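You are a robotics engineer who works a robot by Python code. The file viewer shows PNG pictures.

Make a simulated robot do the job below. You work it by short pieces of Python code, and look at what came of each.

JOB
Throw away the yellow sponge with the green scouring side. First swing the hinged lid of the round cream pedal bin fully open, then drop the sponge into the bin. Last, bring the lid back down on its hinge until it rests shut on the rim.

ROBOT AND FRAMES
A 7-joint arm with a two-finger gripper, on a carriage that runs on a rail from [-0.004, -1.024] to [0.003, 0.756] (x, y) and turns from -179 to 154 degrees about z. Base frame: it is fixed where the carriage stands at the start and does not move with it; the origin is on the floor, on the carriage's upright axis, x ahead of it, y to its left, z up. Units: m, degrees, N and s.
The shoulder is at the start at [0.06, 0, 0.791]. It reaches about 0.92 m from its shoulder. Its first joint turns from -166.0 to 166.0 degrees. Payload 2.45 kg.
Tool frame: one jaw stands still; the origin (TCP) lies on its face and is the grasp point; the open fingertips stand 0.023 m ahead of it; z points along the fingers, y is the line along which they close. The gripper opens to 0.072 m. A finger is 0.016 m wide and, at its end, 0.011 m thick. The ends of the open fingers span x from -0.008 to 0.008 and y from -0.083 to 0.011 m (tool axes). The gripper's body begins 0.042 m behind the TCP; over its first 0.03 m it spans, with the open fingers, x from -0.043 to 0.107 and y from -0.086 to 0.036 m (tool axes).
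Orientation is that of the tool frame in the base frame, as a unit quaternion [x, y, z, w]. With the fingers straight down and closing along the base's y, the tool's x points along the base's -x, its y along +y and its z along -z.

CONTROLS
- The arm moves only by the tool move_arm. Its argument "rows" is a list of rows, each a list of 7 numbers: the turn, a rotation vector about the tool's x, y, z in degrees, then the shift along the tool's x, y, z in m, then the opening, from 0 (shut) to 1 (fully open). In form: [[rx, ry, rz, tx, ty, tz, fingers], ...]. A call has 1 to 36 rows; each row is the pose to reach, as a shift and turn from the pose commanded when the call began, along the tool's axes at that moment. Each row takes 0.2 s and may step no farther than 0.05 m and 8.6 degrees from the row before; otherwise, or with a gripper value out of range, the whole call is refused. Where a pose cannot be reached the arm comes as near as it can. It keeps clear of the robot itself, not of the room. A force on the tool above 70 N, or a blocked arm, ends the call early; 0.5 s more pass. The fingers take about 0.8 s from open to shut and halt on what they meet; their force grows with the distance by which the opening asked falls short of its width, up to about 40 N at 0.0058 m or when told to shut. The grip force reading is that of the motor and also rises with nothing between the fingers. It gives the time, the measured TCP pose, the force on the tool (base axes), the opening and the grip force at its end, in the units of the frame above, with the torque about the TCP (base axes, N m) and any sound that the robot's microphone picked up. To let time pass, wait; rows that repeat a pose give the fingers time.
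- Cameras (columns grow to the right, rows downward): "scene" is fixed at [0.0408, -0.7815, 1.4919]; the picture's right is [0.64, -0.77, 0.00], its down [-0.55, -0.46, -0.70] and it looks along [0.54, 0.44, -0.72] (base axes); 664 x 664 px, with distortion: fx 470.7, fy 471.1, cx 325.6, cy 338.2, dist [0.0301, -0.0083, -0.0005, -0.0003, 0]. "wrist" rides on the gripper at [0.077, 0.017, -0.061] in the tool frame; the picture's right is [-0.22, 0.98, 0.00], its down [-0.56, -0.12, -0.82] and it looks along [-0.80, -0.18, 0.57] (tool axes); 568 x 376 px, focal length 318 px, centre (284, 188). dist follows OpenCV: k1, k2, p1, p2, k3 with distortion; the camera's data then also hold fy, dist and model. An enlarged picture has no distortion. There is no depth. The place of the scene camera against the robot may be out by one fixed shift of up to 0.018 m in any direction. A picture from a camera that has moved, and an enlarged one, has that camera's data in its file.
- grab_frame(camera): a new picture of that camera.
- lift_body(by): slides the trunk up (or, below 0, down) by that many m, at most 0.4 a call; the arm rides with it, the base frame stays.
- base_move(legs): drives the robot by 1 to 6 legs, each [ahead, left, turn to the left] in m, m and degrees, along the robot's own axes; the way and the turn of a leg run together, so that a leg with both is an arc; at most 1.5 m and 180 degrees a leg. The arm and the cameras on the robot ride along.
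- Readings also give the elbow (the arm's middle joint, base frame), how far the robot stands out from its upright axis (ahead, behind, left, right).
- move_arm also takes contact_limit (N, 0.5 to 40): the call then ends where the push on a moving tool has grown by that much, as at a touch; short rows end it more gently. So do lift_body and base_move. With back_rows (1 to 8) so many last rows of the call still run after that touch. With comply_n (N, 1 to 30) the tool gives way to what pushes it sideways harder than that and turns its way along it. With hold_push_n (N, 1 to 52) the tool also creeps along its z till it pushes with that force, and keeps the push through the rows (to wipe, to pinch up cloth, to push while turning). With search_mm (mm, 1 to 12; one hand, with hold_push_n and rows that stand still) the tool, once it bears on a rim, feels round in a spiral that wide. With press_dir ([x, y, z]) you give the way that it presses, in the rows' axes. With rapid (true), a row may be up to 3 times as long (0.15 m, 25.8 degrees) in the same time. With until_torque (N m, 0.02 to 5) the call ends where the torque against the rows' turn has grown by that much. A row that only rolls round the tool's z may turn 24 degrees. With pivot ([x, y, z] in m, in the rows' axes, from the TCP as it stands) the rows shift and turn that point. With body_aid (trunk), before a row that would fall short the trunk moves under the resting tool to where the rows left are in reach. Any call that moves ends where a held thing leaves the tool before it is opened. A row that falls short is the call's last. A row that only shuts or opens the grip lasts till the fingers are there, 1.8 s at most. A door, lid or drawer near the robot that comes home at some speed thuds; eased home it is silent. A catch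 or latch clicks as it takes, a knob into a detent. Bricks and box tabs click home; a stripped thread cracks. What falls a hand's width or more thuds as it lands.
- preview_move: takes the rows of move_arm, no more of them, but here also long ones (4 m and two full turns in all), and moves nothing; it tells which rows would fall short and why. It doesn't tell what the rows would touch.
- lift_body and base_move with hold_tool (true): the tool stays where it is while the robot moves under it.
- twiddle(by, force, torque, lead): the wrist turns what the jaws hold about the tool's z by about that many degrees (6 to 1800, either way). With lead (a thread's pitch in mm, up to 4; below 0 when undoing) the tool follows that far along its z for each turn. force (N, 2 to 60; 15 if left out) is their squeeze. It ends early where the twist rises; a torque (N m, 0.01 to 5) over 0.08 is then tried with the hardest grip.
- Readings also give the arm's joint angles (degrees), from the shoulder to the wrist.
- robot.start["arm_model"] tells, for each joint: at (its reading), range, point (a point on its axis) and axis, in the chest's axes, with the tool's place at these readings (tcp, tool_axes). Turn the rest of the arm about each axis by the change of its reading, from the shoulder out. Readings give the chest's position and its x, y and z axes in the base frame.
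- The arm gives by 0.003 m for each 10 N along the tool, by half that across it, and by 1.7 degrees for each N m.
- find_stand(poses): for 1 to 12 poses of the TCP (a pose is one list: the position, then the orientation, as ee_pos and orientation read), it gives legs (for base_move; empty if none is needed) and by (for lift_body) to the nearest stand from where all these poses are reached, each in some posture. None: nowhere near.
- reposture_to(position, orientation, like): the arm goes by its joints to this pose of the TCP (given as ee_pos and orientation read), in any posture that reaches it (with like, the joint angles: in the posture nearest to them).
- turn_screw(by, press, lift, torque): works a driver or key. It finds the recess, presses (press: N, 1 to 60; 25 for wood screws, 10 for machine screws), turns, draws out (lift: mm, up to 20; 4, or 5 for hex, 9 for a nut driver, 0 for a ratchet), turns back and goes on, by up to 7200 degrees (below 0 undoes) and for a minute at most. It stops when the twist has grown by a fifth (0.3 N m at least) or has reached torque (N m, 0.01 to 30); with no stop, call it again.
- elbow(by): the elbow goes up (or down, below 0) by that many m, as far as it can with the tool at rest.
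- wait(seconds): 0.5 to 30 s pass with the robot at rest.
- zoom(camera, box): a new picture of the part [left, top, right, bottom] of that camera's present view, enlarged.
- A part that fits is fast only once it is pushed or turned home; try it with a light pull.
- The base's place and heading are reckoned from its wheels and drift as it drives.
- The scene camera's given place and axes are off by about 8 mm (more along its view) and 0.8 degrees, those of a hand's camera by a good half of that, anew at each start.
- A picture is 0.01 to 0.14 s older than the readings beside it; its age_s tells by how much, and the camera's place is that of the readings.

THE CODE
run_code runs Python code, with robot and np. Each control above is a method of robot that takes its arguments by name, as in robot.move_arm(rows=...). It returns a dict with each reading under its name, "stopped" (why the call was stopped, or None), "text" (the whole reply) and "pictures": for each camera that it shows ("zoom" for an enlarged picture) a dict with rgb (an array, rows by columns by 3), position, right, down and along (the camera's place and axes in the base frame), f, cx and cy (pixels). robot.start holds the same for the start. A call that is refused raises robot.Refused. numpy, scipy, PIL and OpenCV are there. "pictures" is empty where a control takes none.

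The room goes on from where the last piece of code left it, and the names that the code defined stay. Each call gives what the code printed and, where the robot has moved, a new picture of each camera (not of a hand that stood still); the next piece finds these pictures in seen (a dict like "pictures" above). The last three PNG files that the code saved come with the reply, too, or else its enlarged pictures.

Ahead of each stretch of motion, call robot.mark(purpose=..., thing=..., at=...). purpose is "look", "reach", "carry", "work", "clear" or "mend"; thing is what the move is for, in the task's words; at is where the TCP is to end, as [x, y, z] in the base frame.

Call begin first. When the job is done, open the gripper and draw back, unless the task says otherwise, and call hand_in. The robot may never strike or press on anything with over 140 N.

Request:
begin()

```text
The code runs in /workdir/runs/start0.
clock: 0.0
ee_pos: [0.3911, -0.1973, 1.1081]
orientation: [0.001, 1.0, 0.001, 0.0]
ft_force: [0.0, -0.3, -1.3]
ft_torque: [0.0, -0.03, 0.03]
gripper_width: 0.0719
finger_force: 0.1
joint angles: [13.6, 5.5, -19.9, 74.1, -42.3, 125.6, -77.3]
elbow: [0.1315, -0.0279, 1.1921]
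trunk travel left (down, up): [-0.274, 0.316]
robot x, y, heading: [-0.0019, -0.0036, 0.3]
stands out: [0.448, 0.228, 0.967, 1.234]
chest position: [-0.0002, 0.0002, 0.791]
chest axes: [[1.0, 0.0, 0.0], [0.0, 1.0, 0.0], [0.0, 0.0, 1.0]]
at 0 s; pictures: scene, wrist
```

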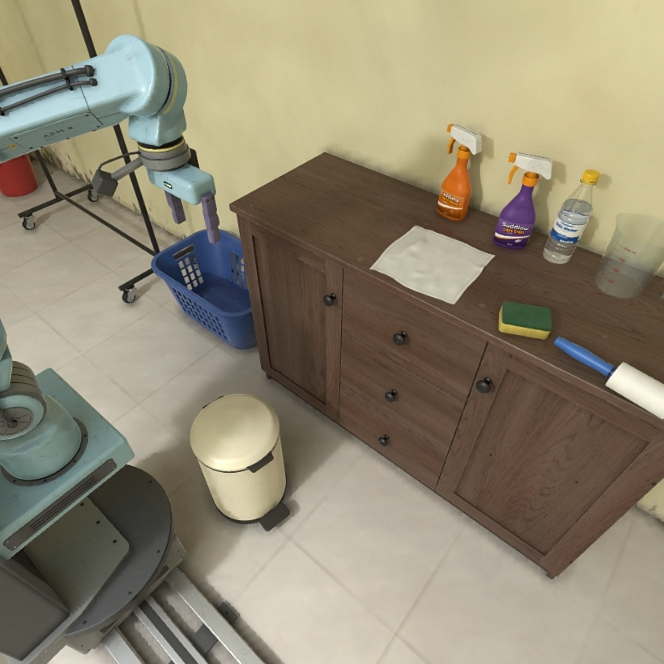

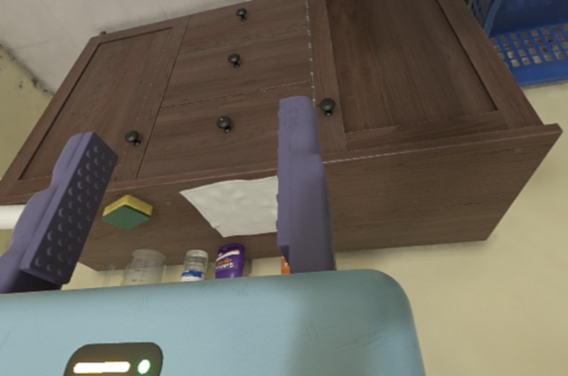

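```python
import json
s=robot.start
for k,v in s.items():
    if k not in('pictures',): print(k, v)
for c,p in s['pictures'].items():
    print(c,{k:v for k,v in p.items() if k!='rgb'})
z1=robot.zoom(camera='scene',box=[170,380,320,540])
z2=robot.zoom(camera='scene',box=[470,270,590,390])
for z in (z1,z2):
    print({k:v for k,v in z['pictures']['zoom'].items() if k!='rgb'}, z['pictures']['zoom']['rgb'].shape)
```

```text
stopped None
text clock: 0.0
ee_pos: [0.3911, -0.1973, 1.1081]
orientation: [0.001, 1.0, 0.001, 0.0]
ft_force: [0.0, -0.3, -1.3]
ft_torque: [0.0, -0.03, 0.03]
gripper_width: 0.0719
finger_force: 0.1
joint angles: [13.6, 5.5, -19.9, 74.1, -42.3, 125.6, -77.3]
elbow: [0.1315, -0.0279, 1.1921]
trunk travel left (down, up): [-0.274, 0.316]
robot x, y, heading: [-0.0019, -0.0036, 0.3]
stands out: [0.448, 0.228, 0.967, 1.234]
chest position: [-0.0002, 0.0002, 0.791]
chest axes: [[1.0, 0.0, 0.0], [0.0, 1.0, 0.0], [0.0, 0.0, 1.0]]
clock 0.0
ee_pos [0.3911, -0.1973, 1.1081]
orientation [0.001, 1.0, 0.001, 0.0]
ft_force [0.0, -0.3, -1.3]
ft_torque [0.0, -0.03, 0.03]
gripper_width 0.0719
finger_force 0.1
joint angles [13.6, 5.5, -19.9, 74.1, -42.3, 125.6, -77.3]
elbow [0.1315, -0.0279, 1.1921]
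trunk travel left (down, up) [-0.274, 0.316]
robot x, y, heading [-0.0019, -0.0036, 0.3]
stands out [0.448, 0.228, 0.967, 1.234]
chest position [-0.0002, 0.0002, 0.791]
chest axes [[1.0, 0.0, 0.0], [0.0, 1.0, 0.0], [0.0, 0.0, 1.0]]
arm_model {'at': [13.55, 5.51, -19.91, 74.05, -42.31, 125.62, -77.25], 'range': [[-164.0, 164.0], [-84.0, 118.0], [-147.0, 147.0], [2.0, 147.0], [-164.0, 164.0], [-164.0, 164.0], [-172.0, 172.0]], 'point': [[0.06, 0.0, -0.1684], [0.06, 0.0, 0.0], [0.0714, -0.0027, 0.1212], [0.1297, -0.0302, 0.4005], [0.2098, -0.0808, 0.4575], [0.3913, -0.1988, 0.4986], [0.3914, -0.1988, 0.4286]], 'axis': [[0.0, 0.0, -1.0], [0.2343, 0.9722, 0.0], [0.0933, -0.0225, 0.9954], [0.5499, 0.8346, -0.0327], [0.8237, -0.5354, 0.1867], [0.8447, 0.1911, -0.5], [0.0002, 0.0001, -1.0]], 'slides': [False, False, False, False, False, False, False], 'tcp': [0.3914, -0.1988, 0.317], 'tool_axes': [[-1.0, 0.0, -0.0002], [0.0, 1.0, 0.0001], [0.0002, 0.0001, -1.0]]}
scene {'position': array([ 0.0408, -0.7815,  1.4919]), 'right': array([ 0.6369, -0.7709,  0.    ]), 'down': array([-0.5536, -0.4574, -0.6959]), 'along': array([ 0.5365,  0.4432, -0.7182]), 'f': 470.7, 'cx': 325.6, 'cy': 338.2, 'fy': 471.1, 'dist': array([ 0.0301, -0.0083, -0.0005, -0.0003,  0.    ]), 'model': 'radial', 'age_s': 0.131}
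wrist {'position': array([ 0.3153, -0.1808,  1.1684]), 'right': array([ 0.2165,  0.9763, -0.0011]), 'down': array([ 0.5593, -0.1231,  0.8198]), 'along': array([ 0.8002, -0.178 , -0.5727]), 'f': 318.3, 'cx': 284.0, 'cy': 188.0, 'age_s': 0.128}
{'position': array([ 0.0408, -0.7815,  1.4919]), 'right': array([ 0.6369, -0.7709,  0.    ]), 'down': array([-0.5536, -0.4574, -0.6959]), 'along': array([ 0.5365,  0.4432, -0.7182]), 'f': 1964.9, 'cx': 667.1, 'cy': -174.0, 'age_s': 0.131} (664, 664, 3)
{'position': array([ 0.0408, -0.7815,  1.4919]), 'right': array([ 0.6369, -0.7709,  0.    ]), 'down': array([-0.5536, -0.4574, -0.6959]), 'along': array([ 0.5365,  0.4432, -0.7182]), 'f': 2613.7, 'cx': -796.1, 'cy': 377.0, 'age_s': 0.131} (664, 664, 3)
at 0 s; pictures: 002_zoom.png, 003_zoom.png
```

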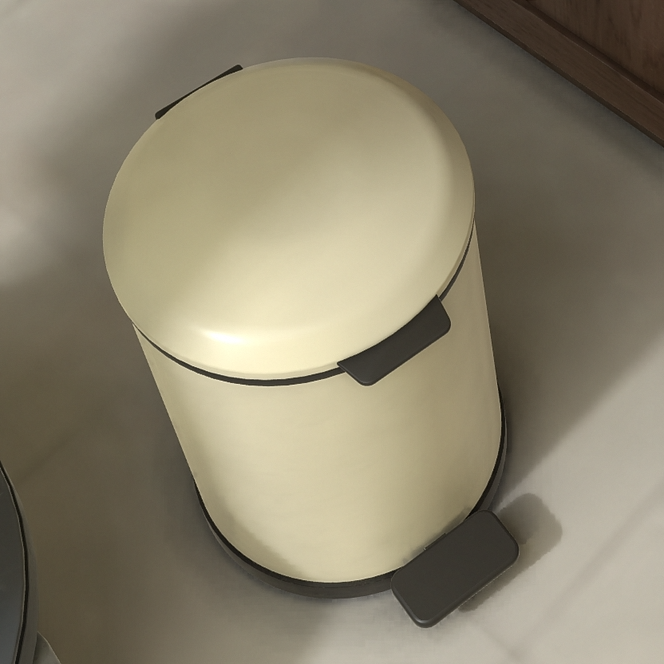

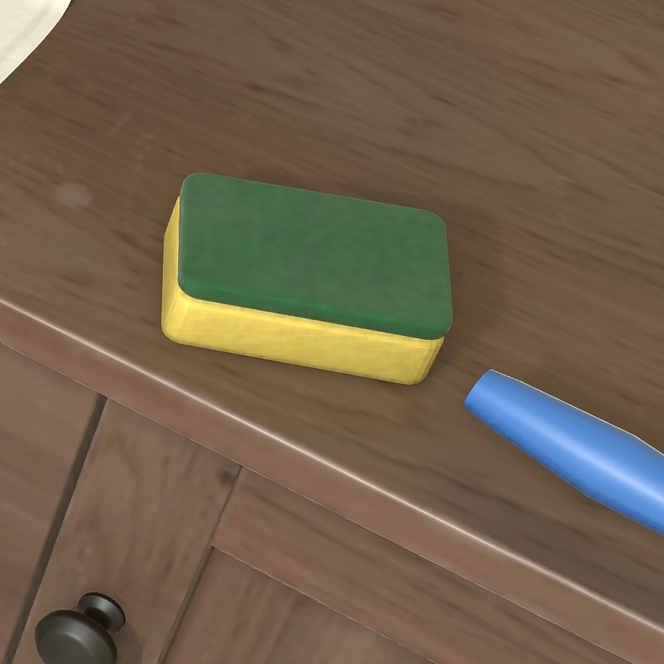

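```python
import cv2
from PIL import Image
from scipy.spatial.transform import Rotation as R
from scipy.optimize import least_squares
def ray(p,u,v):
    if 'dist' in p and p.get('dist') is not None:
        K=np.array([[p['f'],0,p['cx']],[0,p.get('fy',p['f']),p['cy']],[0,0,1]])
        x,y=cv2.undistortPoints(np.array([[[u,v]]],float),K,np.array(p['dist']))[0,0]
    else:
        x=(u-p['cx'])/p['f'];y=(v-p['cy'])/p['f']
    d=np.array(p['along'])+x*np.array(p['right'])+y*np.array(p['down'])
    return np.array(p['position']),d/np.linalg.norm(d)
def onz(p,u,v,z):
    o,d=ray(p,u,v);return o+d*(z-o[2])/d[2]
def proj(p,X):
    X=np.atleast_2d(X)-np.array(p['position'])
    x=X@np.array(p['right']);y=X@np.array(p['down']);z=X@np.array(p['along'])
    x=x/z;y=y/z
    if 'dist' in p and p.get('dist') is not None:
        k1,k2,p1,p2,k3=p['dist'];r2=x*x+y*y
        g=1+k1*r2+k2*r2**2+k3*r2**3
        x,y=x*g+2*p1*x*y+p2*(r2+2*x*x),y*g+p1*(r2+2*y*y)+2*p2*x*y
    return np.c_[p['cx']+p['f']*x,p['cy']+p.get('fy',p['f'])*y]
def tri(obs):
    A=np.zeros((3,3));b=np.zeros(3);rs=[]
    for p,u,v in obs:
        o,d=ray(p,u,v);M=np.eye(3)-np.outer(d,d);A+=M;b+=M@o;rs.append((o,M))
    X=np.linalg.solve(A,b)
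    return X,[round(float(np.linalg.norm(M@(X-o))),4) for o,M in rs]
np.set_printoptions(precision=4,suppress=True)
S0=s['pictures']['scene'];W0=s['pictures']['wrist']
ZB=z1['pictures']['zoom'];ZS=z2['pictures']['zoom']
zw=robot.zoom(camera='wrist',box=[85,170,175,250])
ZW=zw['pictures']['zoom']
print({k:v for k,v in ZW.items() if k!='rgb'},ZW['rgb'].shape)
for uv in [(350,598),(210,530),(507,440),(430,625),(518,555)]:
    print(uv,onz(ZB,*uv,0))
z3=robot.zoom(camera='scene',box=[225,425,305,505]);ZT=z3['pictures']['zoom']
z4=robot.zoom(camera='scene',box=[180,375,260,455]);ZH=z4['pictures']['zoom']
```

```text
{'position': array([ 0.3153, -0.1808,  1.1684]), 'right': array([ 0.2165,  0.9763, -0.0011]), 'down': array([ 0.5593, -0.1231,  0.8198]), 'along': array([ 0.8002, -0.178 , -0.5727]), 'f': 1496.0, 'cx': 1007.8, 'cy': 84.6, 'age_s': 0.128} (376, 568, 3)
(350, 598) [ 0.3661 -0.1979  0.    ]
(210, 530) [ 0.3338 -0.0743  0.    ]
(507, 440) [ 0.5377 -0.2026  0.    ]
(430, 625) [ 0.3903 -0.2596  0.    ]
(518, 555) [ 0.4729 -0.2742  0.    ]
at 0 s; pictures: 004_zoom.png, 005_zoom.png, 006_zoom.png
```

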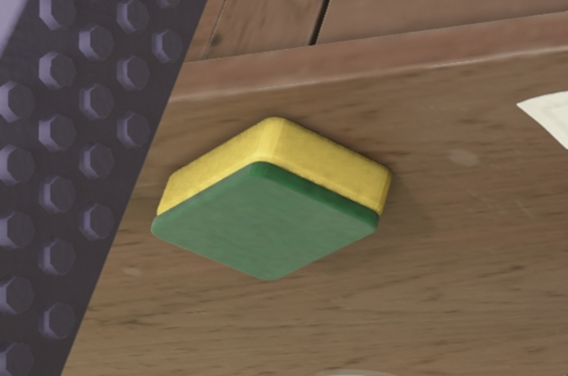

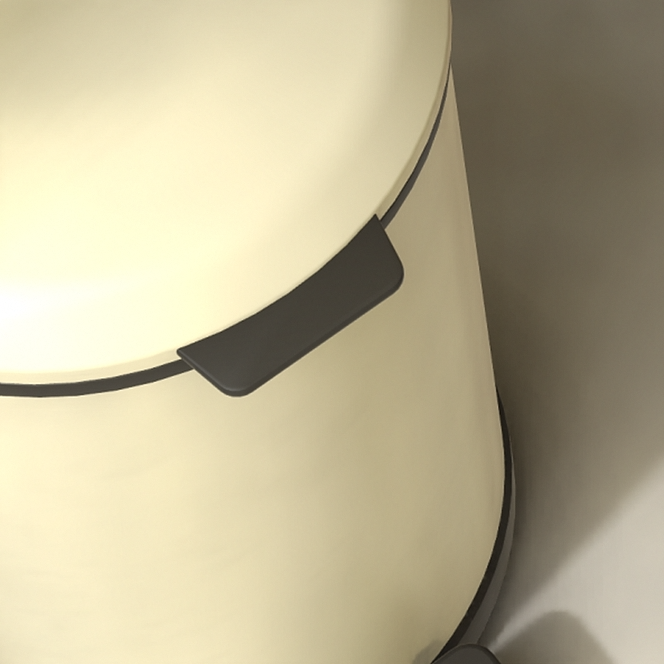

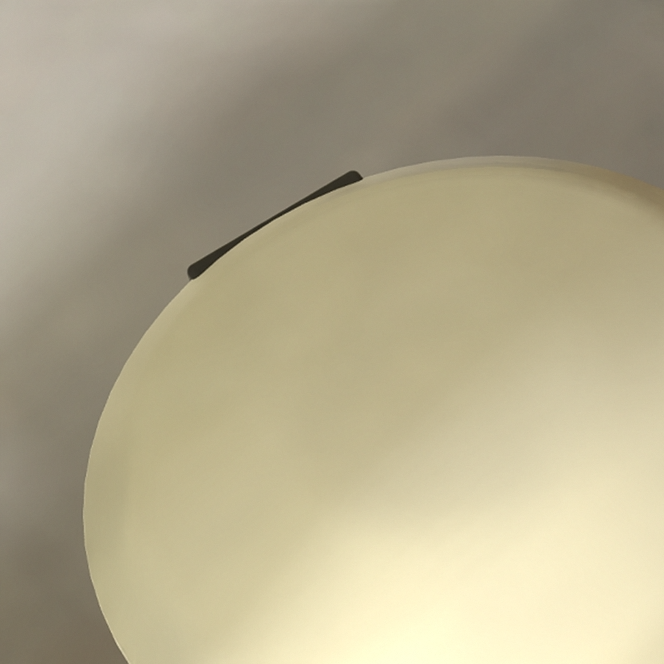

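```python
# sponge top corners: scene zoom <-> wrist zoom
pairs={'near-left':((177,287),(260,160)),'far-left':((184,171),(382,226)),'far-right':((446,212),(269,283)),'near-right':((453,332),(148,228))}
for k,(a,b) in pairs.items(): print(k,tri([(ZS,*a),(ZW,*b)]))
print('spot',tri([(ZS,73,194),(ZW,463,157)]))
print('cab corner',tri([(S0,230,205),(W0,562,131)]), tri([(S0,325,153),(W0,487,239)]))
for a,b in [((329,300),(327,106)),((400,338),(224,123)),((390,396),(234,60)),((383,441),(241,14)),((484,386),(132,137))]:
    print('knob',tri([(S0,*a),(W0,*b)]))
# bin
bot=[(350,598),(300,596),(260,580),(225,552),(206,520),(506,470),(507,440),(500,490)]
rim=[(135,325),(160,352),(200,372),(250,381),(300,378),(335,368),(440,293),(462,258),(473,215),(474,185),(104,235),(108,275),(120,305),(110,195)]
print([onz(ZB,*b,0) for b in bot])
def fitc(P):
    P=np.array(P)[:,:2]
    r=least_squares(lambda q:np.linalg.norm(P-q[:2],axis=1)-q[2],[*P.mean(0),.1]);return r.x,np.abs(r.fun).max()
print(fitc([onz(ZB,*b,0) for b in bot]))
for z in np.arange(.26,.44,.02): print(round(z,2),fitc([onz(ZB,*b,z) for b in rim]))
```

```text
near-left (array([ 0.7895, -0.6188,  0.8272]), [0.0068, 0.0068])
far-left (array([ 0.8471, -0.5942,  0.8307]), [0.0063, 0.0063])
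far-right (array([ 0.8862, -0.6797,  0.8314]), [0.0067, 0.0067])
near-right (array([ 0.8294, -0.7051,  0.8284]), [0.0066, 0.0066])
spot (array([ 0.8434, -0.5578,  0.8006]), [0.0066, 0.0066])
cab corner (array([0.7924, 0.1919, 0.7884]), [0.0053, 0.0053]) (array([1.2216, 0.1955, 0.7851]), [0.0064, 0.0064])
knob (array([ 0.7656, -0.1902,  0.6634]), [0.0066, 0.0066])
knob (array([ 0.7653, -0.4129,  0.6641]), [0.0078, 0.0078])
knob (array([ 0.7629, -0.4117,  0.4357]), [0.0069, 0.0069])
knob (array([ 0.7622, -0.4118,  0.2054]), [0.0074, 0.0074])
knob (array([ 0.7635, -0.6363,  0.66  ]), [0.0071, 0.0071])
[array([ 0.3661, -0.1979,  0.    ]), array([ 0.3428, -0.1672,  0.    ]), array([ 0.3317, -0.1343,  0.    ]), array([ 0.3294, -0.0968,  0.    ]), array([ 0.3372, -0.0656,  0.    ]), array([ 0.5183, -0.2195,  0.    ]), array([ 0.5377, -0.2026,  0.    ]), array([ 0.5028, -0.2272,  0.    ])]
(array([ 0.4548, -0.11  ,  0.1257]), np.float64(0.0014599104574522653))
0.26 (array([ 0.4807, -0.0595,  0.1345]), np.float64(0.0013145290019040412))
0.28 (array([ 0.4735, -0.0712,  0.1323]), np.float64(0.0012931875135341053))
0.3 (array([ 0.4664, -0.083 ,  0.1302]), np.float64(0.0012718460249155905))
0.32 (array([ 0.4592, -0.0947,  0.128 ]), np.float64(0.0012505045356258904))
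0.34 (array([ 0.4521, -0.1064,  0.1258]), np.float64(0.0012291630465536274))
0.36 (array([ 0.445 , -0.1181,  0.1236]), np.float64(0.0012078215584721136))
0.38 (array([ 0.4378, -0.1299,  0.1214]), np.float64(0.0011864800694474098))
0.4 (array([ 0.4307, -0.1416,  0.1192]), np.float64(0.0011651385804672953))
0.42 (array([ 0.4235, -0.1533,  0.1171]), np.float64(0.0011437970917852064))
at 0 s; pictures: none, as the robot has not moved
```

```python
for z in (0.345,):
    tab=[onz(ZT,*uv,z) for uv in [(177,350),(236,398),(409,278),(375,214)]]
    print('tab',np.array(tab)); 
    hb=[onz(ZH,*uv,z) for uv in [(186,269),(358,168)]];print('hinge',np.array(hb))
d=tab[2]-tab[1];print(np.degrees(np.arctan2(d[1],d[0])),np.linalg.norm(d));d=hb[1]-hb[0];print(np.degrees(np.arctan2(d[1],d[0])),np.linalg.norm(d))
AM=s['arm_model']
at=np.array(AM['at']);PT=np.array(AM['point']);AX=np.array(AM['axis']);AX/=np.linalg.norm(AX,axis=1)[:,None];RG=np.array(AM['range'])
def fk(q,full=False):
    Rm=np.eye(3);t=np.zeros(3);pts=[]
    for i in range(7):
        pts.append(Rm@PT[i]+t)
        Ri=R.from_rotvec(AX[i]*np.radians(q[i]-at[i])).as_matrix()
        t=t+Rm@(PT[i]-Ri@PT[i]);Rm=Rm@Ri
    p=Rm@np.array(AM['tcp'])+t;Q=Rm@np.array(AM['tool_axes']).T
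    return (p,Q,np.array(pts)) if full else (p,Q)
for q4 in (2,10,20,30,40,50,74):
    q=at.copy();q[3]=q4;print(q4,np.linalg.norm(fk(q,True)[2][5]-PT[1]))
def ik(p,Q,chest,q0,w=0.0005):
    def f(q):
        a,B=fk(q);return np.r_[(a+chest-p)*10,R.from_matrix(B@Q.T).as_rotvec()*2,w*np.radians(q-q0)*10]
    r=least_squares(f,np.clip(q0,RG[:,0]+.1,RG[:,1]-.1),bounds=(RG[:,0],RG[:,1]))
    return r.x,np.linalg.norm(r.fun[:3])/10,np.degrees(np.linalg.norm(r.fun[3:6])/2)
zg=robot.zoom(camera='scene',box=[140,160,250,270]);ZG=zg['pictures']['zoom']
R0=R.from_quat(s['orientation']).as_matrix();p0=np.array(s['ee_pos'])
tips=np.array([[x,y,.023] for y in (0.011,0,-.072,-.083) for x in(-.008,.008)])
print(proj(ZG,tips@R0.T+p0))
```

```text
tab [[ 0.3923 -0.2161  0.345 ]
 [ 0.3925 -0.2429  0.345 ]
 [ 0.4587 -0.2557  0.345 ]
 [ 0.4687 -0.2306  0.345 ]]
hinge [[0.4451 0.0259 0.345 ]
 [0.5145 0.0124 0.345 ]]
-10.986381708719962 0.06741339777167699
-10.982901663959245 0.07070951225295215
2 0.7311280904403707
10 0.7338337817558123
20 0.732250253478896
30 0.7251630453885863
40 0.7126281544064046
50 0.694744825190313
74 0.6309420563779798
[[239.5273 358.6906]
 [189.8675 384.5491]
 [266.2927 373.4405]
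 [216.6159 399.6424]
 [450.5355 474.9726]
 [400.8516 503.601 ]
 [480.148  491.2913]
 [430.4809 520.32  ]]
at 0 s; pictures: 007_zoom.png
```

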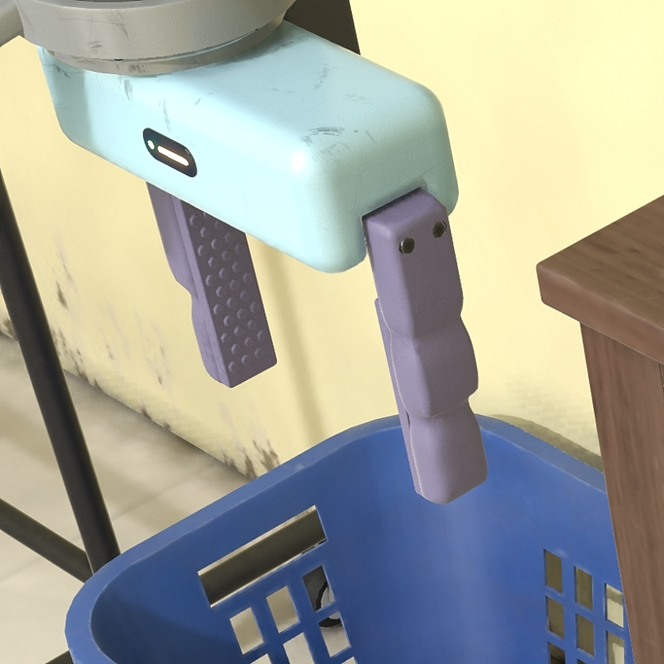

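```python
from scipy.spatial.transform import Slerp, RotationSpline
from scipy.interpolate import CubicSpline, PchipInterpolator
Z=np.array([0,0,1.])
yaw=np.radians(-11.0);h=np.array([np.cos(yaw),np.sin(yaw),0]);b=np.cross(Z,h)
C=np.array([.452,-.1064,.34]);H=C+b*.13
def Rtab(phi):
    zt=np.cos(np.radians(phi))*b+np.sin(np.radians(phi))*h
    return np.c_[np.cross(Z,zt),Z,zt]
def lidpose(th,P,Rg,H):
    Q=R.from_rotvec(-h*np.radians(th)).as_matrix();return H+Q@(P-H),Q@Rg
cur=[p0.copy(),R0.copy()]
def torows(poses,base=None):
    pc,Rc=base or cur
    return [[*map(float,np.degrees(R.from_matrix(Rc.T@Q).as_rotvec())),*map(float,Rc.T@(p-pc)),float(g)] for p,Q,g in poses]
Pg=C-b*.152+Z*.005
for phi in (0,15,25):
    Rg=Rtab(phi)
    poses=[(np.array([.33,-.31,.5]),R.from_rotvec([np.radians(60),0,0]).as_matrix()@R0,.5),(Pg-Rg[:,2]*.05,Rg,.5)]+[(*lidpose(t,Pg,Rg,H),.5) for t in range(0,121,10)]
    r=robot.preview_move(rows=torows(poses));print(phi,r['text']);
    for by in (0,-.25):
        q=at.copy()
        for p,Q,g in poses[:3]+poses[5::3]:
            q,e,a=ik(p,Q,np.array([0,by,.791]),q);print('  ',by,p,np.round(q),round(e,4),round(a,1),fk(q,True)[2][3]+[0,by,.791])
print(r.keys())
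```

```text
0 every row is in reach
   0 [ 0.33 -0.31  0.5 ] [  57.   72.   -5.   89.    2.   94. -112.] 0.0 0.0 [ 0.2755 -0.3335  0.8831]
   0 [ 0.4135 -0.3047  0.345 ] [  59.  117.   11.   23.  -24.  154. -123.] 0.0 0.0 [ 0.2428 -0.2901  0.5705]
   0 [ 0.423  -0.2556  0.345 ] [  55.  109.    5.   45.   -3.  132. -117.] 0.0 0.0 [ 0.2738 -0.3026  0.621 ]
   0 [ 0.4307 -0.2161  0.4853] [  36.   73.  -16.   96.   33.   94. -116.] 0.0 0.0 [ 0.3766 -0.2426  0.8754]
   0 [ 0.4507 -0.1129  0.5867] [   4.   50.  -32.  122.   54.   66. -101.] 0.0 0.0 [ 0.3909 -0.0422  1.0253]
   0 [0.4778 0.0261 0.622 ] [-43.  51. -55. 124.  54.  51. -60.] 0.0 0.0 [0.3213 0.205  1.0273]
   0 [0.5045 0.1639 0.5817] [-68.  78. -68. 101.  28.  72. -22.] 0.0 0.0 [0.2396 0.3585 0.8644]
   -0.25 [ 0.33 -0.31  0.5 ] [  23.   69.  -17.  127.   46.   80. -136.] 0.0 0.0 [ 0.4161 -0.4152  0.901 ]
   -0.25 [ 0.4135 -0.3047  0.345 ] [  35.  102.   -1.   84.   32.  107. -130.] 0.0 0.0 [ 0.3777 -0.4757  0.6713]
   -0.25 [ 0.423  -0.2556  0.345 ] [  30.  102.    1.   87.   38.  104. -131.] 0.0 0.0 [ 0.3963 -0.4466  0.6711]
   -0.25 [ 0.4307 -0.2161  0.4853] [   7.   70.  -13.  123.   68.   87. -129.] 0.0 0.0 [ 0.4504 -0.3085  0.8927]
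   -0.25 [ 0.4507 -0.1129  0.5867] [-30.  47. -28. 131.  84.  56. -88.] 0.0 0.0 [ 0.3463 -0.108   1.0441]
   -0.25 [0.4778 0.0261 0.622 ] [-71.  60. -59. 107.  48.  65. -26.] 0.0 0.0 [0.2061 0.0829 0.9754]
   -0.25 [0.5045 0.1639 0.5817] [-69.  84. -66.  55.  10. 110.  -2.] 0.0 0.0 [0.2352 0.1172 0.8159]
15 every row is in reach
   0 [ 0.33 -0.31  0.5 ] [  57.   72.   -5.   89.    2.   94. -112.] 0.0 0.0 [ 0.2755 -0.3335  0.8831]
   0 [ 0.4011 -0.3005  0.345 ] [  65.  108.    9.   50.    7.  122. -110.] 0.0 0.0 [ 0.2244 -0.3362  0.6293]
   0 [ 0.423  -0.2556  0.345 ] [  61.  106.    9.   59.   15.  113. -110.] 0.0 0.0 [ 0.2489 -0.3303  0.6446]
   0 [ 0.4307 -0.2161  0.4853] [  47.   70.   -4.  105.   46.   78. -117.] 0.0 0.0 [ 0.3255 -0.2925  0.8917]
   0 [ 0.4507 -0.1129  0.5867] [  20.   45.  -13.  130.   80.   48. -116.] 0.0 0.0 [ 0.3507 -0.1128  1.0535]
   0 [0.4778 0.0261 0.622 ] [-17.  35. -14. 132. 105.   5. -89.] 0.0 0.0 [0.316  0.0684 1.1008]
   0 [0.5045 0.1639 0.5817] [-35.  50.  -4. 109. 145. -48. -87.] 0.0 0.0 [0.3371 0.1907 1.0213]
   -0.25 [ 0.33 -0.31  0.5 ] [  23.   69.  -17.  127.   46.   80. -136.] 0.0 0.0 [ 0.4161 -0.4152  0.901 ]
   -0.25 [ 0.4011 -0.3005  0.345 ] [  41.  102.    1.   93.   44.  102. -137.] 0.0 0.0 [ 0.3548 -0.5029  0.6673]
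   -0.25 [ 0.423  -0.2556  0.345 ] [  36.  103.    4.   95.   50.  100. -137.] 0.0 0.0 [ 0.3769 -0.4734  0.6651]
   -0.25 [ 0.4307 -0.2161  0.4853] [  14.   71.   -6.  131.   84.   87. -144.] 0.0 0.0 [ 0.4442 -0.3467  0.887 ]
   -0.25 [ 0.4507 -0.1129  0.5867] [ -21.   43.  -13.  139.  121.   47. -117.] 0.0 0.0 [ 0.3486 -0.1466  1.0597]
   -0.25 [0.4778 0.0261 0.622 ] [-40.  41.  -3. 114. 154. -21. -97.] 0.0 0.0 [ 0.2877 -0.0637  1.0731]
   -0.25 [0.5045 0.1639 0.5817] [-43.  67.  16.  65. 164. -91. -73.] 0.0 0.0 [0.3367 0.0236 0.9124]
25 every row is in reach
   0 [ 0.33 -0.31  0.5 ] [  57.   72.   -5.   89.    2.   94. -112.] 0.0 0.0 [ 0.2755 -0.3335  0.8831]
   0 [ 0.3936 -0.2961  0.345 ] [  68.  105.    8.   61.   19.  111. -110.] 0.0 0.0 [ 0.208  -0.352   0.6484]
   0 [ 0.423  -0.2556  0.345 ] [  64.  104.   10.   67.   26.  105. -110.] 0.0 0.0 [ 0.2341 -0.3427  0.6552]
   0 [ 0.4307 -0.2161  0.4853] [  52.   70.    0.  110.   57.   74. -124.] 0.0 0.0 [ 0.3036 -0.3109  0.8917]
   0 [ 0.4507 -0.1129  0.5867] [  22.   45.  -11.  136.   97.   53. -136.] 0.0 0.0 [ 0.3493 -0.1229  1.0506]
   0 [0.4778 0.0261 0.622 ] [ -34.   40.  -34.  137.  138.   23. -126.] 0.0 0.0 [0.3075 0.1432 1.0815]
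   0 [0.5045 0.1639 0.5817] [ -59.   56.  -34.  114.  158.  -25. -105.] 0.0 0.0 [0.2599 0.2937 0.9909]
   -0.25 [ 0.33 -0.31  0.5 ] [  23.   69.  -17.  127.   46.   80. -136.] 0.0 0.0 [ 0.4161 -0.4152  0.901 ]
   -0.25 [ 0.3936 -0.2961  0.345 ] [  44.  104.    3.   99.   52.  101. -143.] 0.0 0.0 [ 0.3371 -0.5181  0.6587]
   -0.25 [ 0.423  -0.2556  0.345 ] [  39.  104.    7.   99.   58.   99. -143.] 0.0 0.0 [ 0.3619 -0.4886  0.6565]
   -0.25 [ 0.4307 -0.2161  0.4853] [  18.   73.   -1.  135.   94.   90. -157.] 0.0 0.0 [ 0.4395 -0.3744  0.8727]
   -0.25 [ 0.4507 -0.1129  0.5867] [ -17.   44.   -4.  143.  144.   54. -140.] 0.0 0.0 [ 0.3578 -0.1621  1.0552]
   -0.25 [0.4778 0.0261 0.622 ] [ -60.   44.  -26.  118.  164.   -8. -107.] 0.0 0.0 [0.227  0.0071 1.0597]
   -0.25 [0.5045 0.1639 0.5817] [-54.  65.  -2.  71. 164. -77. -78.] 0.0 0.0 [0.2878 0.0589 0.9283]
dict_keys(['stopped', 'text', 'every row is in reach', 'pictures'])
at 0 s; pictures: scene, wrist
```

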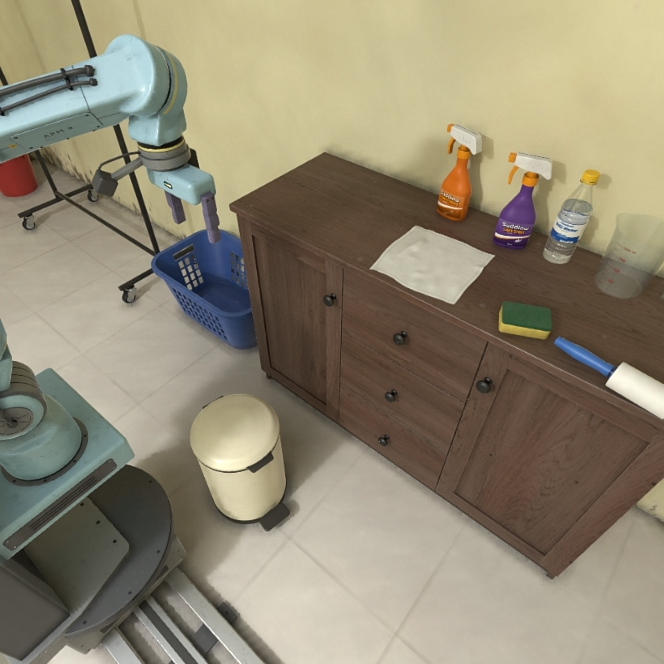

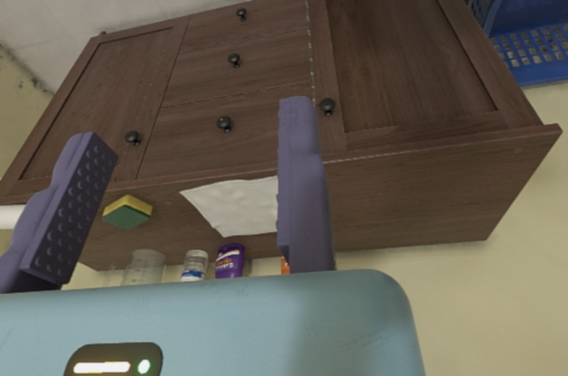

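```python
G=[1.0]
def path(wps,v=.042,w=7.0,nmin=3,start=None,gfun=None):
    """smooth path through waypoints (p,R,g) with eased ends"""
    st=start or (cur[0],cur[1],G[0])
    W=[st]+list(wps)
    P=np.array([a[0] for a in W]);Rs=R.from_matrix([a[1] for a in W]);gs=[a[2] for a in W]
    d=[max(np.linalg.norm(P[i+1]-P[i])/v,np.degrees((Rs[i].inv()*Rs[i+1]).magnitude())/w,1e-3) for i in range(len(W)-1)]
    u=np.r_[0,np.cumsum(d)]
    fp=PchipInterpolator(u,P)
    rv=np.array([(Rs[i]*Rs[0].inv()).as_rotvec() for i in range(len(W))]);fr=PchipInterpolator(u,rv)
    uu=np.linspace(0,u[-1],600);pp=fp(uu);rr=R.from_rotvec(fr(uu))*Rs[0]
    ds=np.maximum(np.linalg.norm(np.diff(pp,axis=0),axis=1)/v,np.degrees((rr[:-1].inv()*rr[1:]).magnitude())/w)+1e-9
    sc=np.r_[0,np.cumsum(ds)]
    ui=np.interp(ease(sc[-1],nmin)*sc[-1],sc,uu)
    return [(fp(x),(R.from_rotvec(fr(x))*Rs[0]).as_matrix(),float(np.interp(x,u,gs))) for x in ui]
def ease(L,nmin=3):
    n=nmin
    while True:
        k=np.arange(n);wt=np.minimum(1,np.minimum(k+1,n-k)/3.)
        if wt.sum()>=L:break
        n+=1
    return np.cumsum(wt)/wt.sum()
LOG=[]
def show(r):
    print({k:r.get(k) for k in('stopped','clock','ee_pos','orientation','ft_force','ft_torque','gripper_width','finger_force','joint angles','elbow','chest position','robot x, y, heading')})
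    known={'stopped','clock','ee_pos','orientation','ft_force','ft_torque','gripper_width','finger_force','joint angles','elbow','chest position','robot x, y, heading','text','pictures','chest axes','stands out','trunk travel left (down, up)'}
    ex={k:v for k,v in r.items() if k not in known}
    if ex: print('  extra',ex)
def meas(r): return np.array(r['ee_pos']),R.from_quat(r['orientation']).as_matrix()
def go(poses,**kw):
    r=robot.move_arm(rows=torows(poses),**kw);LOG.append(r);show(r)
    p,Q=meas(r)
    print('  off aim mm',(p-poses[-1][0])*1000,'deg',np.degrees(R.from_matrix(Q@poses[-1][1].T).as_rotvec()))
    if r['stopped'] or np.linalg.norm(p-poses[-1][0])>.0015: cur[0],cur[1]=p,Q
    else: cur[0],cur[1]=np.array(poses[-1][0]),poses[-1][1]
    G[0]=poses[-1][2]
    return r
def Rx(a):return R.from_rotvec([np.radians(a),0,0]).as_matrix()
def Rz(a):return R.from_rotvec([0,0,np.radians(a)]).as_matrix()
camT=R0.T@(W0['position']-p0);camA={k:R0.T@W0[k] for k in('right','down','along')}
def wcam(p,Q):
    return dict(position=p+Q@camT,f=W0['f'],cx=284,cy=188,**{k:Q@v for k,v in camA.items()})
Pv=np.array([.325,-.305,.49]);Rv=Rz(-6)@Rx(62)@R0
print(proj(wcam(Pv,Rv),np.array(tab+hb+[C,C-h*.126,C+h*.126])))
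poses=path([(Pv,Rv,.5)]);print(len(poses),robot.preview_move(rows=torows(poses))['text'])
robot.mark(purpose='reach',thing='lid of the pedal bin',at=[.423,-.256,.345])
r=go(poses)
```

```text
[[ 195.8611   74.9834]
 [ 177.0745  100.9872]
 [ 209.1158  162.8827]
 [ 227.3398  147.2782]
 [ 327.4048  -38.3987]
 [ 331.2149   23.2372]
 [ 275.2808   43.6219]
 [ 242.4014 -118.7381]
 [ 293.5519  133.8452]]
18 every row is in reach
{'stopped': None, 'clock': 4.2, 'ee_pos': [0.3263, -0.3072, 0.4893], 'orientation': [0.043, 0.855, 0.517, 0.025], 'ft_force': [0.6, -0.3, -0.3], 'ft_torque': [0.02, -0.02, 0.01], 'gripper_width': 0.0349, 'finger_force': 0.1, 'joint angles': [55.0, 73.6, -10.0, 90.2, 8.7, 97.3, -116.8], 'elbow': [0.2811, -0.332, 0.8678], 'chest position': [-0.0002, 0.0002, 0.7907], 'robot x, y, heading': [-0.0019, -0.0036, 0.3]}
  extra {"joints allow a turn about the tool's z of": [350.0, -120.0]}
  off aim mm [ 1.3 -2.2 -0.7] deg [ 0.2001 -0.0238  0.3544]
at 4 s; pictures: scene, wrist
```

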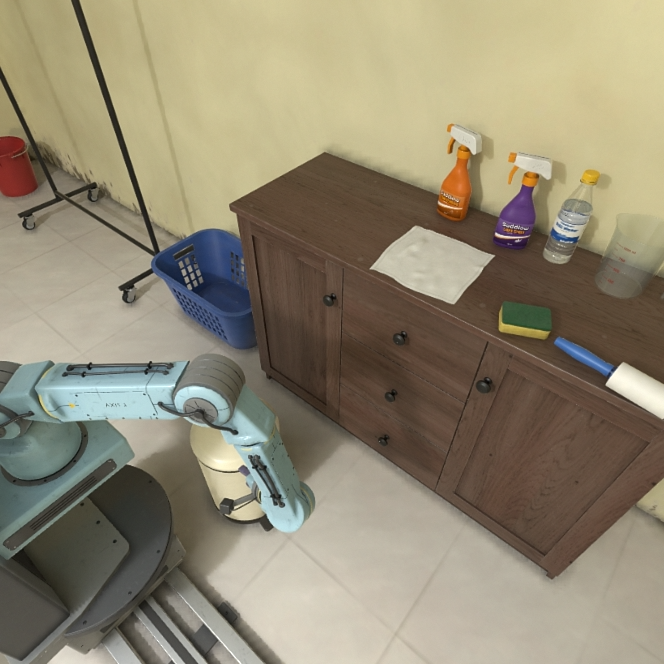

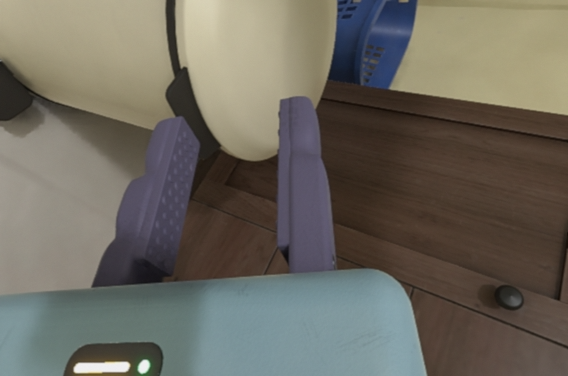

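```python
W1=seen['wrist'];S1=seen['scene'];r1=r
z=robot.zoom(camera='wrist',box=[130,55,280,175]);Z1=z['pictures']['zoom']
print({k:v for k,v in Z1.items() if k!='rgb'})
print(proj(Z1,np.array(tab)))
z=robot.zoom(camera='wrist',box=[250,80,345,143]);Z1f=z['pictures']['zoom']
p,Q=meas(r1)
print(proj(Z1f,tips[:4]@Q.T+p))
tm=np.array([[x,y,.023] for y in (-.0349,-.0459) for x in(-.008,.008)])
print(proj(Z1,tm@Q.T+p))
```

```text
{'position': array([ 0.2465, -0.3447,  0.5326]), 'right': array([0.2631, 0.4284, 0.8645]), 'down': array([ 0.4803, -0.8352,  0.2677]), 'along': array([ 0.8367,  0.3448, -0.4256]), 'f': 997.3, 'cx': 531.5, 'cy': 416.7, 'age_s': 0.132}
[[253.1743  61.6806]
 [194.5167 142.8366]
 [295.3244 338.4396]
 [352.2665 289.7274]]
[[401.5899 311.3089]
 [361.9212 104.5518]
 [225.0579 339.2142]
 [164.6226 139.7068]]
[[268.184  299.8003]
 [206.6311 205.9007]
 [187.2152 312.5994]
 [117.5734 221.7692]]
at 4 s; pictures: 015_zoom.png, 016_zoom.png
```

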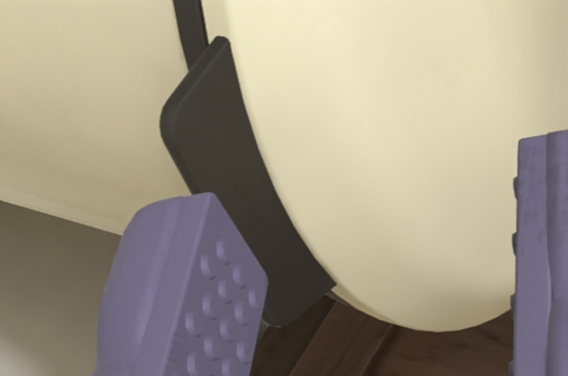

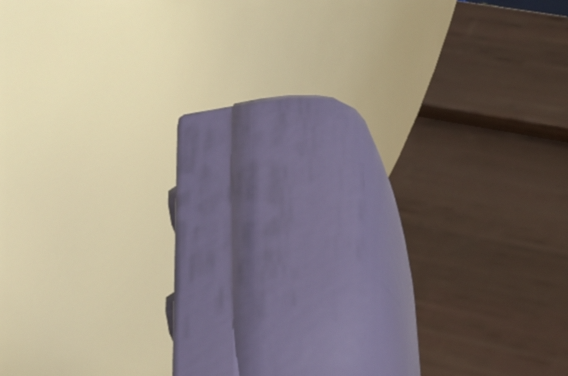

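```python
tabT=[(177,350),(236,398),(409,278),(375,214)];tab1=[(229,39),(167,122),(277,335),(336,285)]
for a,c in zip(tabT,tab1):print(tri([(ZT,*a),(Z1,*c)]))
print('knob W0-W1',tri([(W0,327,106),(W1,509,297)]), tri([(S0,329,300),(W1,509,297)]))
z=robot.zoom(camera='wrist',box=[462,265,557,328]);ZK1=z['pictures']['zoom']
z=robot.zoom(camera='scene',box=[280,250,390,360]);ZKS=z['pictures']['zoom']
Image.fromarray(W0['rgb'][86:126,307:347]).resize((480,480),Image.BICUBIC).save('k0.png')
Image.fromarray(ZK1['rgb']).save('k1.png');Image.fromarray(ZKS['rgb']).save('k2.png')
```

```text
(array([ 0.3985, -0.205 ,  0.324 ]), [0.0007, 0.0007])
(array([ 0.3992, -0.2333,  0.3234]), [0.0005, 0.0005])
(array([ 0.4615, -0.2537,  0.3365]), [0.0017, 0.0017])
(array([ 0.472 , -0.2275,  0.3359]), [0.0012, 0.0012])
knob W0-W1 (array([ 0.7644, -0.1887,  0.6538]), [0.0017, 0.0017]) (array([ 0.78  , -0.1824,  0.6571]), [0.0002, 0.0002])
at 4 s; pictures: k0.png, k1.png, k2.png
```

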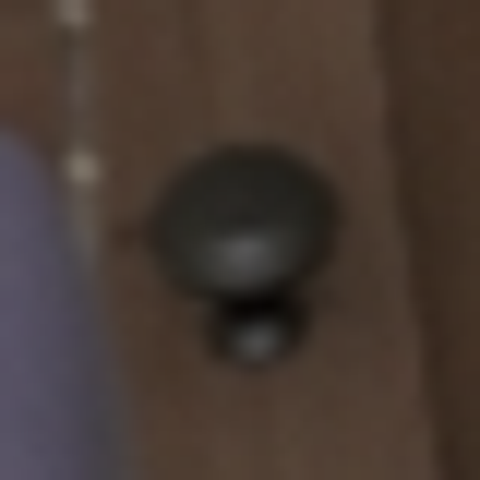

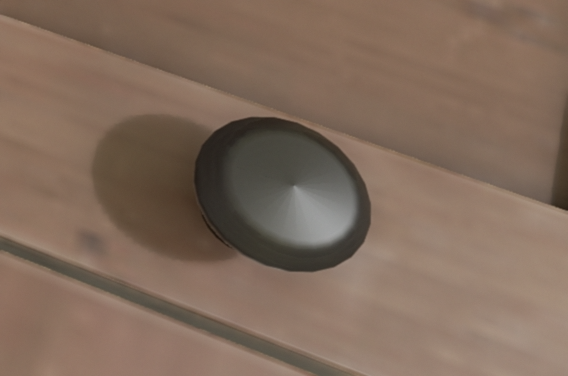

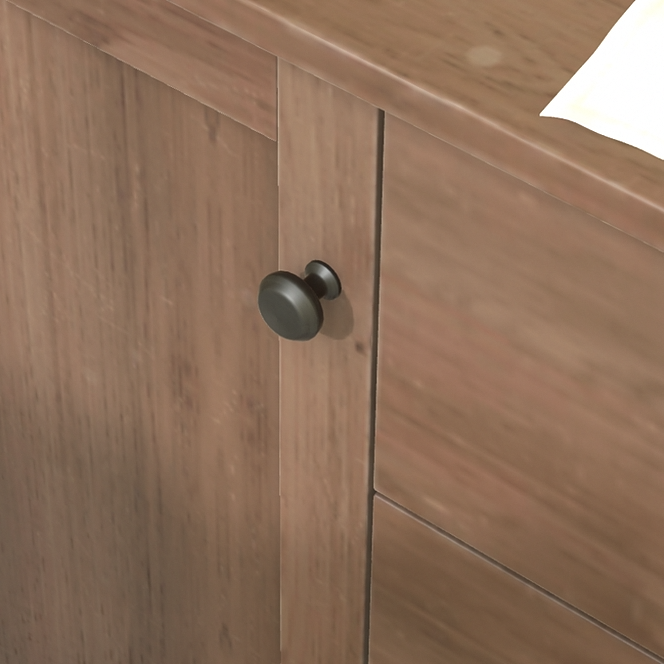

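```python
def corrS(p,x):
    Q=R.from_rotvec(x[3:6]).as_matrix();d=dict(p);d['position']=p['position']+x[:3]
    for k in('right','down','along'):d[k]=Q@p[k]
    return d
def corrW(p,x):
    A=np.c_[p['right'],p['down'],p['along']];B=A@R.from_rotvec(x[9:12]).as_matrix();d=dict(p);d['position']=p['position']+A@x[6:9]
    d['right'],d['down'],d['along']=B.T;return d
def corr(p,x): return corrS(p,x) if p['position'][2]>1.45 else corrW(p,x)
p1,Q1=meas(r1)
known=[(ZG,p0+R0@[-.008,0,.023],(277,362)),(ZG,p0+R0@[.008,0,.023],(230,388)),(ZG,p0+R0@[.008,-.072,.023],(414,491)),
       (Z1,p1+Q1@[-.008,-.0349,.023],(268,281)),(Z1,p1+Q1@[.008,-.0349,.023],(214,192)),(Z1f,p1+Q1@[.008,0,.023],(178,115))]
pts={}
for k,(a,c) in pairs.items():pts['sp_'+k]=[(ZS,a,.5),(ZW,c,.6)]
pts['spot']=[(ZS,(73,194),.4),(ZW,(463,157),.4)]
pts['cc1']=[(S0,(230,205),1.5),(W0,(562,131),1.5)];pts['cc2']=[(S0,(325,153),1.5),(W0,(487,239),1.5)]
pts['k0']=[(ZKS,(291,305),.4),(W0,(307+243/12-.5,86+222/12-.5),.6),(ZK1,(283,194),.4)]
for i,(a,c) in enumerate([((399,339),(224,122)),((389,397),(234,59)),((382,442),(241,13)),((483,387),(131,136))]):pts['k%d'%(i+1)]=[(S0,a,1.5),(W0,c,1.5)]
for i in range(4):pts['t%d'%i]=[(ZT,tabT[i],.4),(Z1,tab1[i],1.)]
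same=[['sp_'+k for k in pairs],['spot','cc1','cc2'],['t0','t1','t2','t3'],['k0','k4']]
def bundle():
    names=list(pts);X0=np.array([tri([(p,*uv) for p,uv,_ in pts[n]])[0] for n in names])
    def f(x):
        X=dict(zip(names,x[17:].reshape(-1,3)));o=[x[:3]/.009,x[3:6]/np.radians(.6),x[6:9]/.003,x[9:12]/np.radians(.35)]
        cache={}
        def cc(p):
            if id(p) not in cache:cache[id(p)]=corr(p,x)
            return cache[id(p)]
        for n in names:
            for p,uv,sg in pts[n]:
                f0=470.7 if p['position'][2]>1.45 else 318.3
                o.append((proj(cc(p),X[n])[0]-uv)*f0/p['f']/sg)
        for p,P,uv in known:o.append((proj(cc(p),P)[0]-uv)/p['f']*np.linalg.norm(P-p['position'])/.001)
        for g in same:
            zz=np.array([X[n][2] for n in g]);o.append((zz-zz.mean())/.0004)
        cx,cy,rb,rr,zr=x[12:17]
        o.append([(np.linalg.norm(onz(cc(ZB),*uv,0.002)[:2]-[cx,cy])-rb)/.002 for uv in bot])
        o.append([(np.linalg.norm(onz(cc(ZB),*uv,zr)[:2]-[cx,cy])-rr)/.0015 for uv in rim])
        o.append([(X['t0'][2]-zr-.005)/.002])
        return np.concatenate(o)
    r=least_squares(f,np.r_[np.zeros(12),.45,-.11,.125,.125,.34,X0.ravel()],x_scale=.01)
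    sd=np.sqrt(np.diag(np.linalg.inv(r.jac.T@r.jac)))
    print('cost',r.cost,len(r.fun)-len(r.x),'scene',r.x[:3],np.degrees(r.x[3:6]),'wrist',r.x[6:9],np.degrees(r.x[9:12]));print('bin',r.x[12:17],sd[12:17])
    X=dict(zip(names,r.x[17:].reshape(-1,3)))
    for i,n in enumerate(names):print(n,X[n],sd[17+3*i:20+3*i])
    return r.x,X
xc,X=bundle()
```

```text
cost 12.070196120593083 61 scene [-0.003  -0.0015  0.0068] [-0.1915  0.6385 -0.1188] wrist [-0.0003  0.0015 -0.0013] [-0.1709  0.0622 -0.0827]
bin [ 0.4348 -0.1185  0.1248  0.125   0.3514] [0.0027 0.002  0.0012 0.0007 0.0028]
sp_near-left [ 0.7887 -0.6217  0.826 ] [0.0028 0.0028 0.0025]
sp_far-left [ 0.8489 -0.5974  0.8262] [0.003  0.003  0.0025]
sp_far-right [ 0.889  -0.6837  0.8263] [0.0033 0.0034 0.0025]
sp_near-right [ 0.8298 -0.709   0.8261] [0.0031 0.0032 0.0025]
spot [ 0.8443 -0.5608  0.7968] [0.0028 0.0027 0.0024]
cc1 [0.7777 0.1807 0.7967] [0.0057 0.0039 0.0025]
cc2 [1.1915 0.1791 0.7967] [0.0103 0.0055 0.0025]
k0 [ 0.7632 -0.1902  0.6557] [0.0022 0.0014 0.0016]
k1 [ 0.7634 -0.4144  0.657 ] [0.0057 0.0032 0.0064]
k2 [ 0.7622 -0.4137  0.423 ] [0.0066 0.0035 0.0097]
k3 [ 0.7626 -0.4144  0.1852] [0.0076 0.0038 0.0136]
k4 [ 0.7597 -0.6402  0.6557] [0.0035 0.0035 0.0017]
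t0 [ 0.375 -0.228  0.357] [0.0022 0.0019 0.0025]
t1 [ 0.3751 -0.2536  0.357 ] [0.0022 0.0016 0.0025]
t2 [ 0.4399 -0.2668  0.357 ] [0.0027 0.0015 0.0025]
t3 [ 0.4495 -0.2427  0.357 ] [0.0028 0.0017 0.0025]
at 4 s; pictures: none, as the robot has not moved
```

```python
E=(X['t1']+X['t2'])/2
Rg=Rtab(10)
Pp=E-Rg[:,2]*.060+Z*.012
poses=path([(Pp,Rg,.5)],v=.035);print(len(poses),robot.preview_move(rows=torows(poses))['text'])
robot.mark(purpose='reach',thing='lid of the pedal bin',at=[float(x) for x in E-Rg[:,2]*.008])
r2=go(poses)
```

```text
7 every row is in reach
{'stopped': None, 'clock': 6.0, 'ee_pos': [0.3844, -0.3171, 0.3711], 'orientation': [0.129, 0.698, 0.693, 0.13], 'ft_force': [0.6, 0.5, 0.2], 'ft_torque': [0.0, 0.01, 0.01], 'gripper_width': 0.0349, 'finger_force': 0.1, 'joint angles': [64.2, 104.9, 4.6, 50.9, 0.4, 129.8, -116.3], 'elbow': [0.2308, -0.3405, 0.6507], 'chest position': [-0.0002, 0.0003, 0.7915], 'robot x, y, heading': [-0.0019, -0.0036, 0.3]}
  extra {"joints allow a turn about the tool's z of": [320.0, -90.0]}
  off aim mm [-1.5863 -0.8709  2.0986] deg [-0.4129 -0.0058 -0.095 ]
at 6 s; pictures: scene, wrist
```

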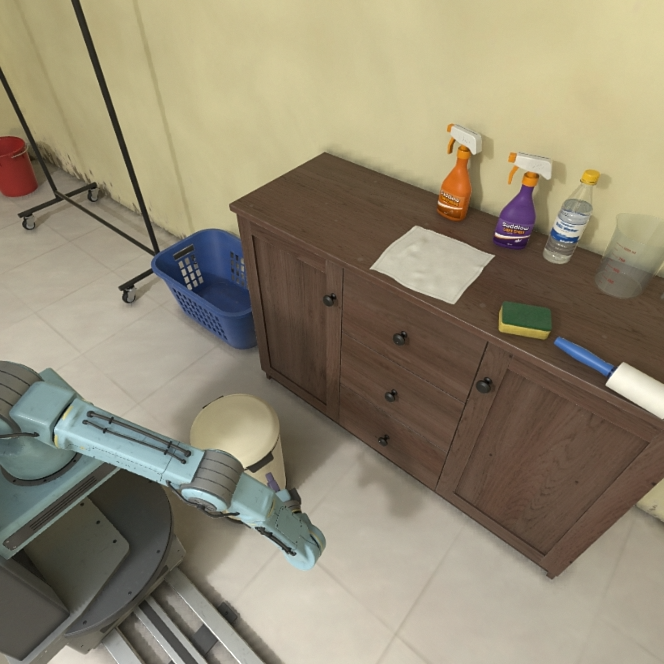

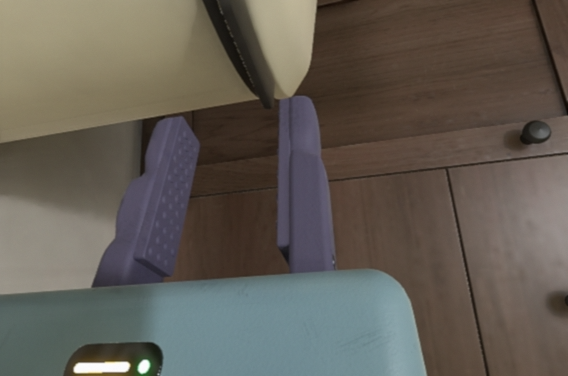

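```python
W2=seen['wrist'];p2,Q2=meas(r2)
Z2=robot.zoom(camera='wrist',box=[160,0,340,119])['pictures']['zoom']
ZS2=robot.zoom(camera='scene',box=[210,410,320,520])['pictures']['zoom']
ZK2=robot.zoom(camera='wrist',box=[473,100,568,163])['pictures']['zoom']
T=np.array([X['t%d'%i] for i in range(4)])
print(proj(corr(Z2,xc),T));print(proj(corr(ZS2,xc),tips[:4]@Q2.T+p2));print(proj(corr(ZK2,xc),X['k0']),Z2['position'])
```

```text
[[ 215.0785 -225.2549]
 [ 222.2178  -42.8785]
 [ 364.9548  343.0392]
 [ 368.3651  247.0545]]
[[371.8943 370.44  ]
 [337.6618 387.5966]
 [374.2702 382.9336]
 [340.2714 400.0329]]
[[369.7728 189.2999]] [ 0.2913 -0.3465  0.3868]
at 6 s; pictures: 022_zoom.png, 023_zoom.png, 024_zoom.png
```

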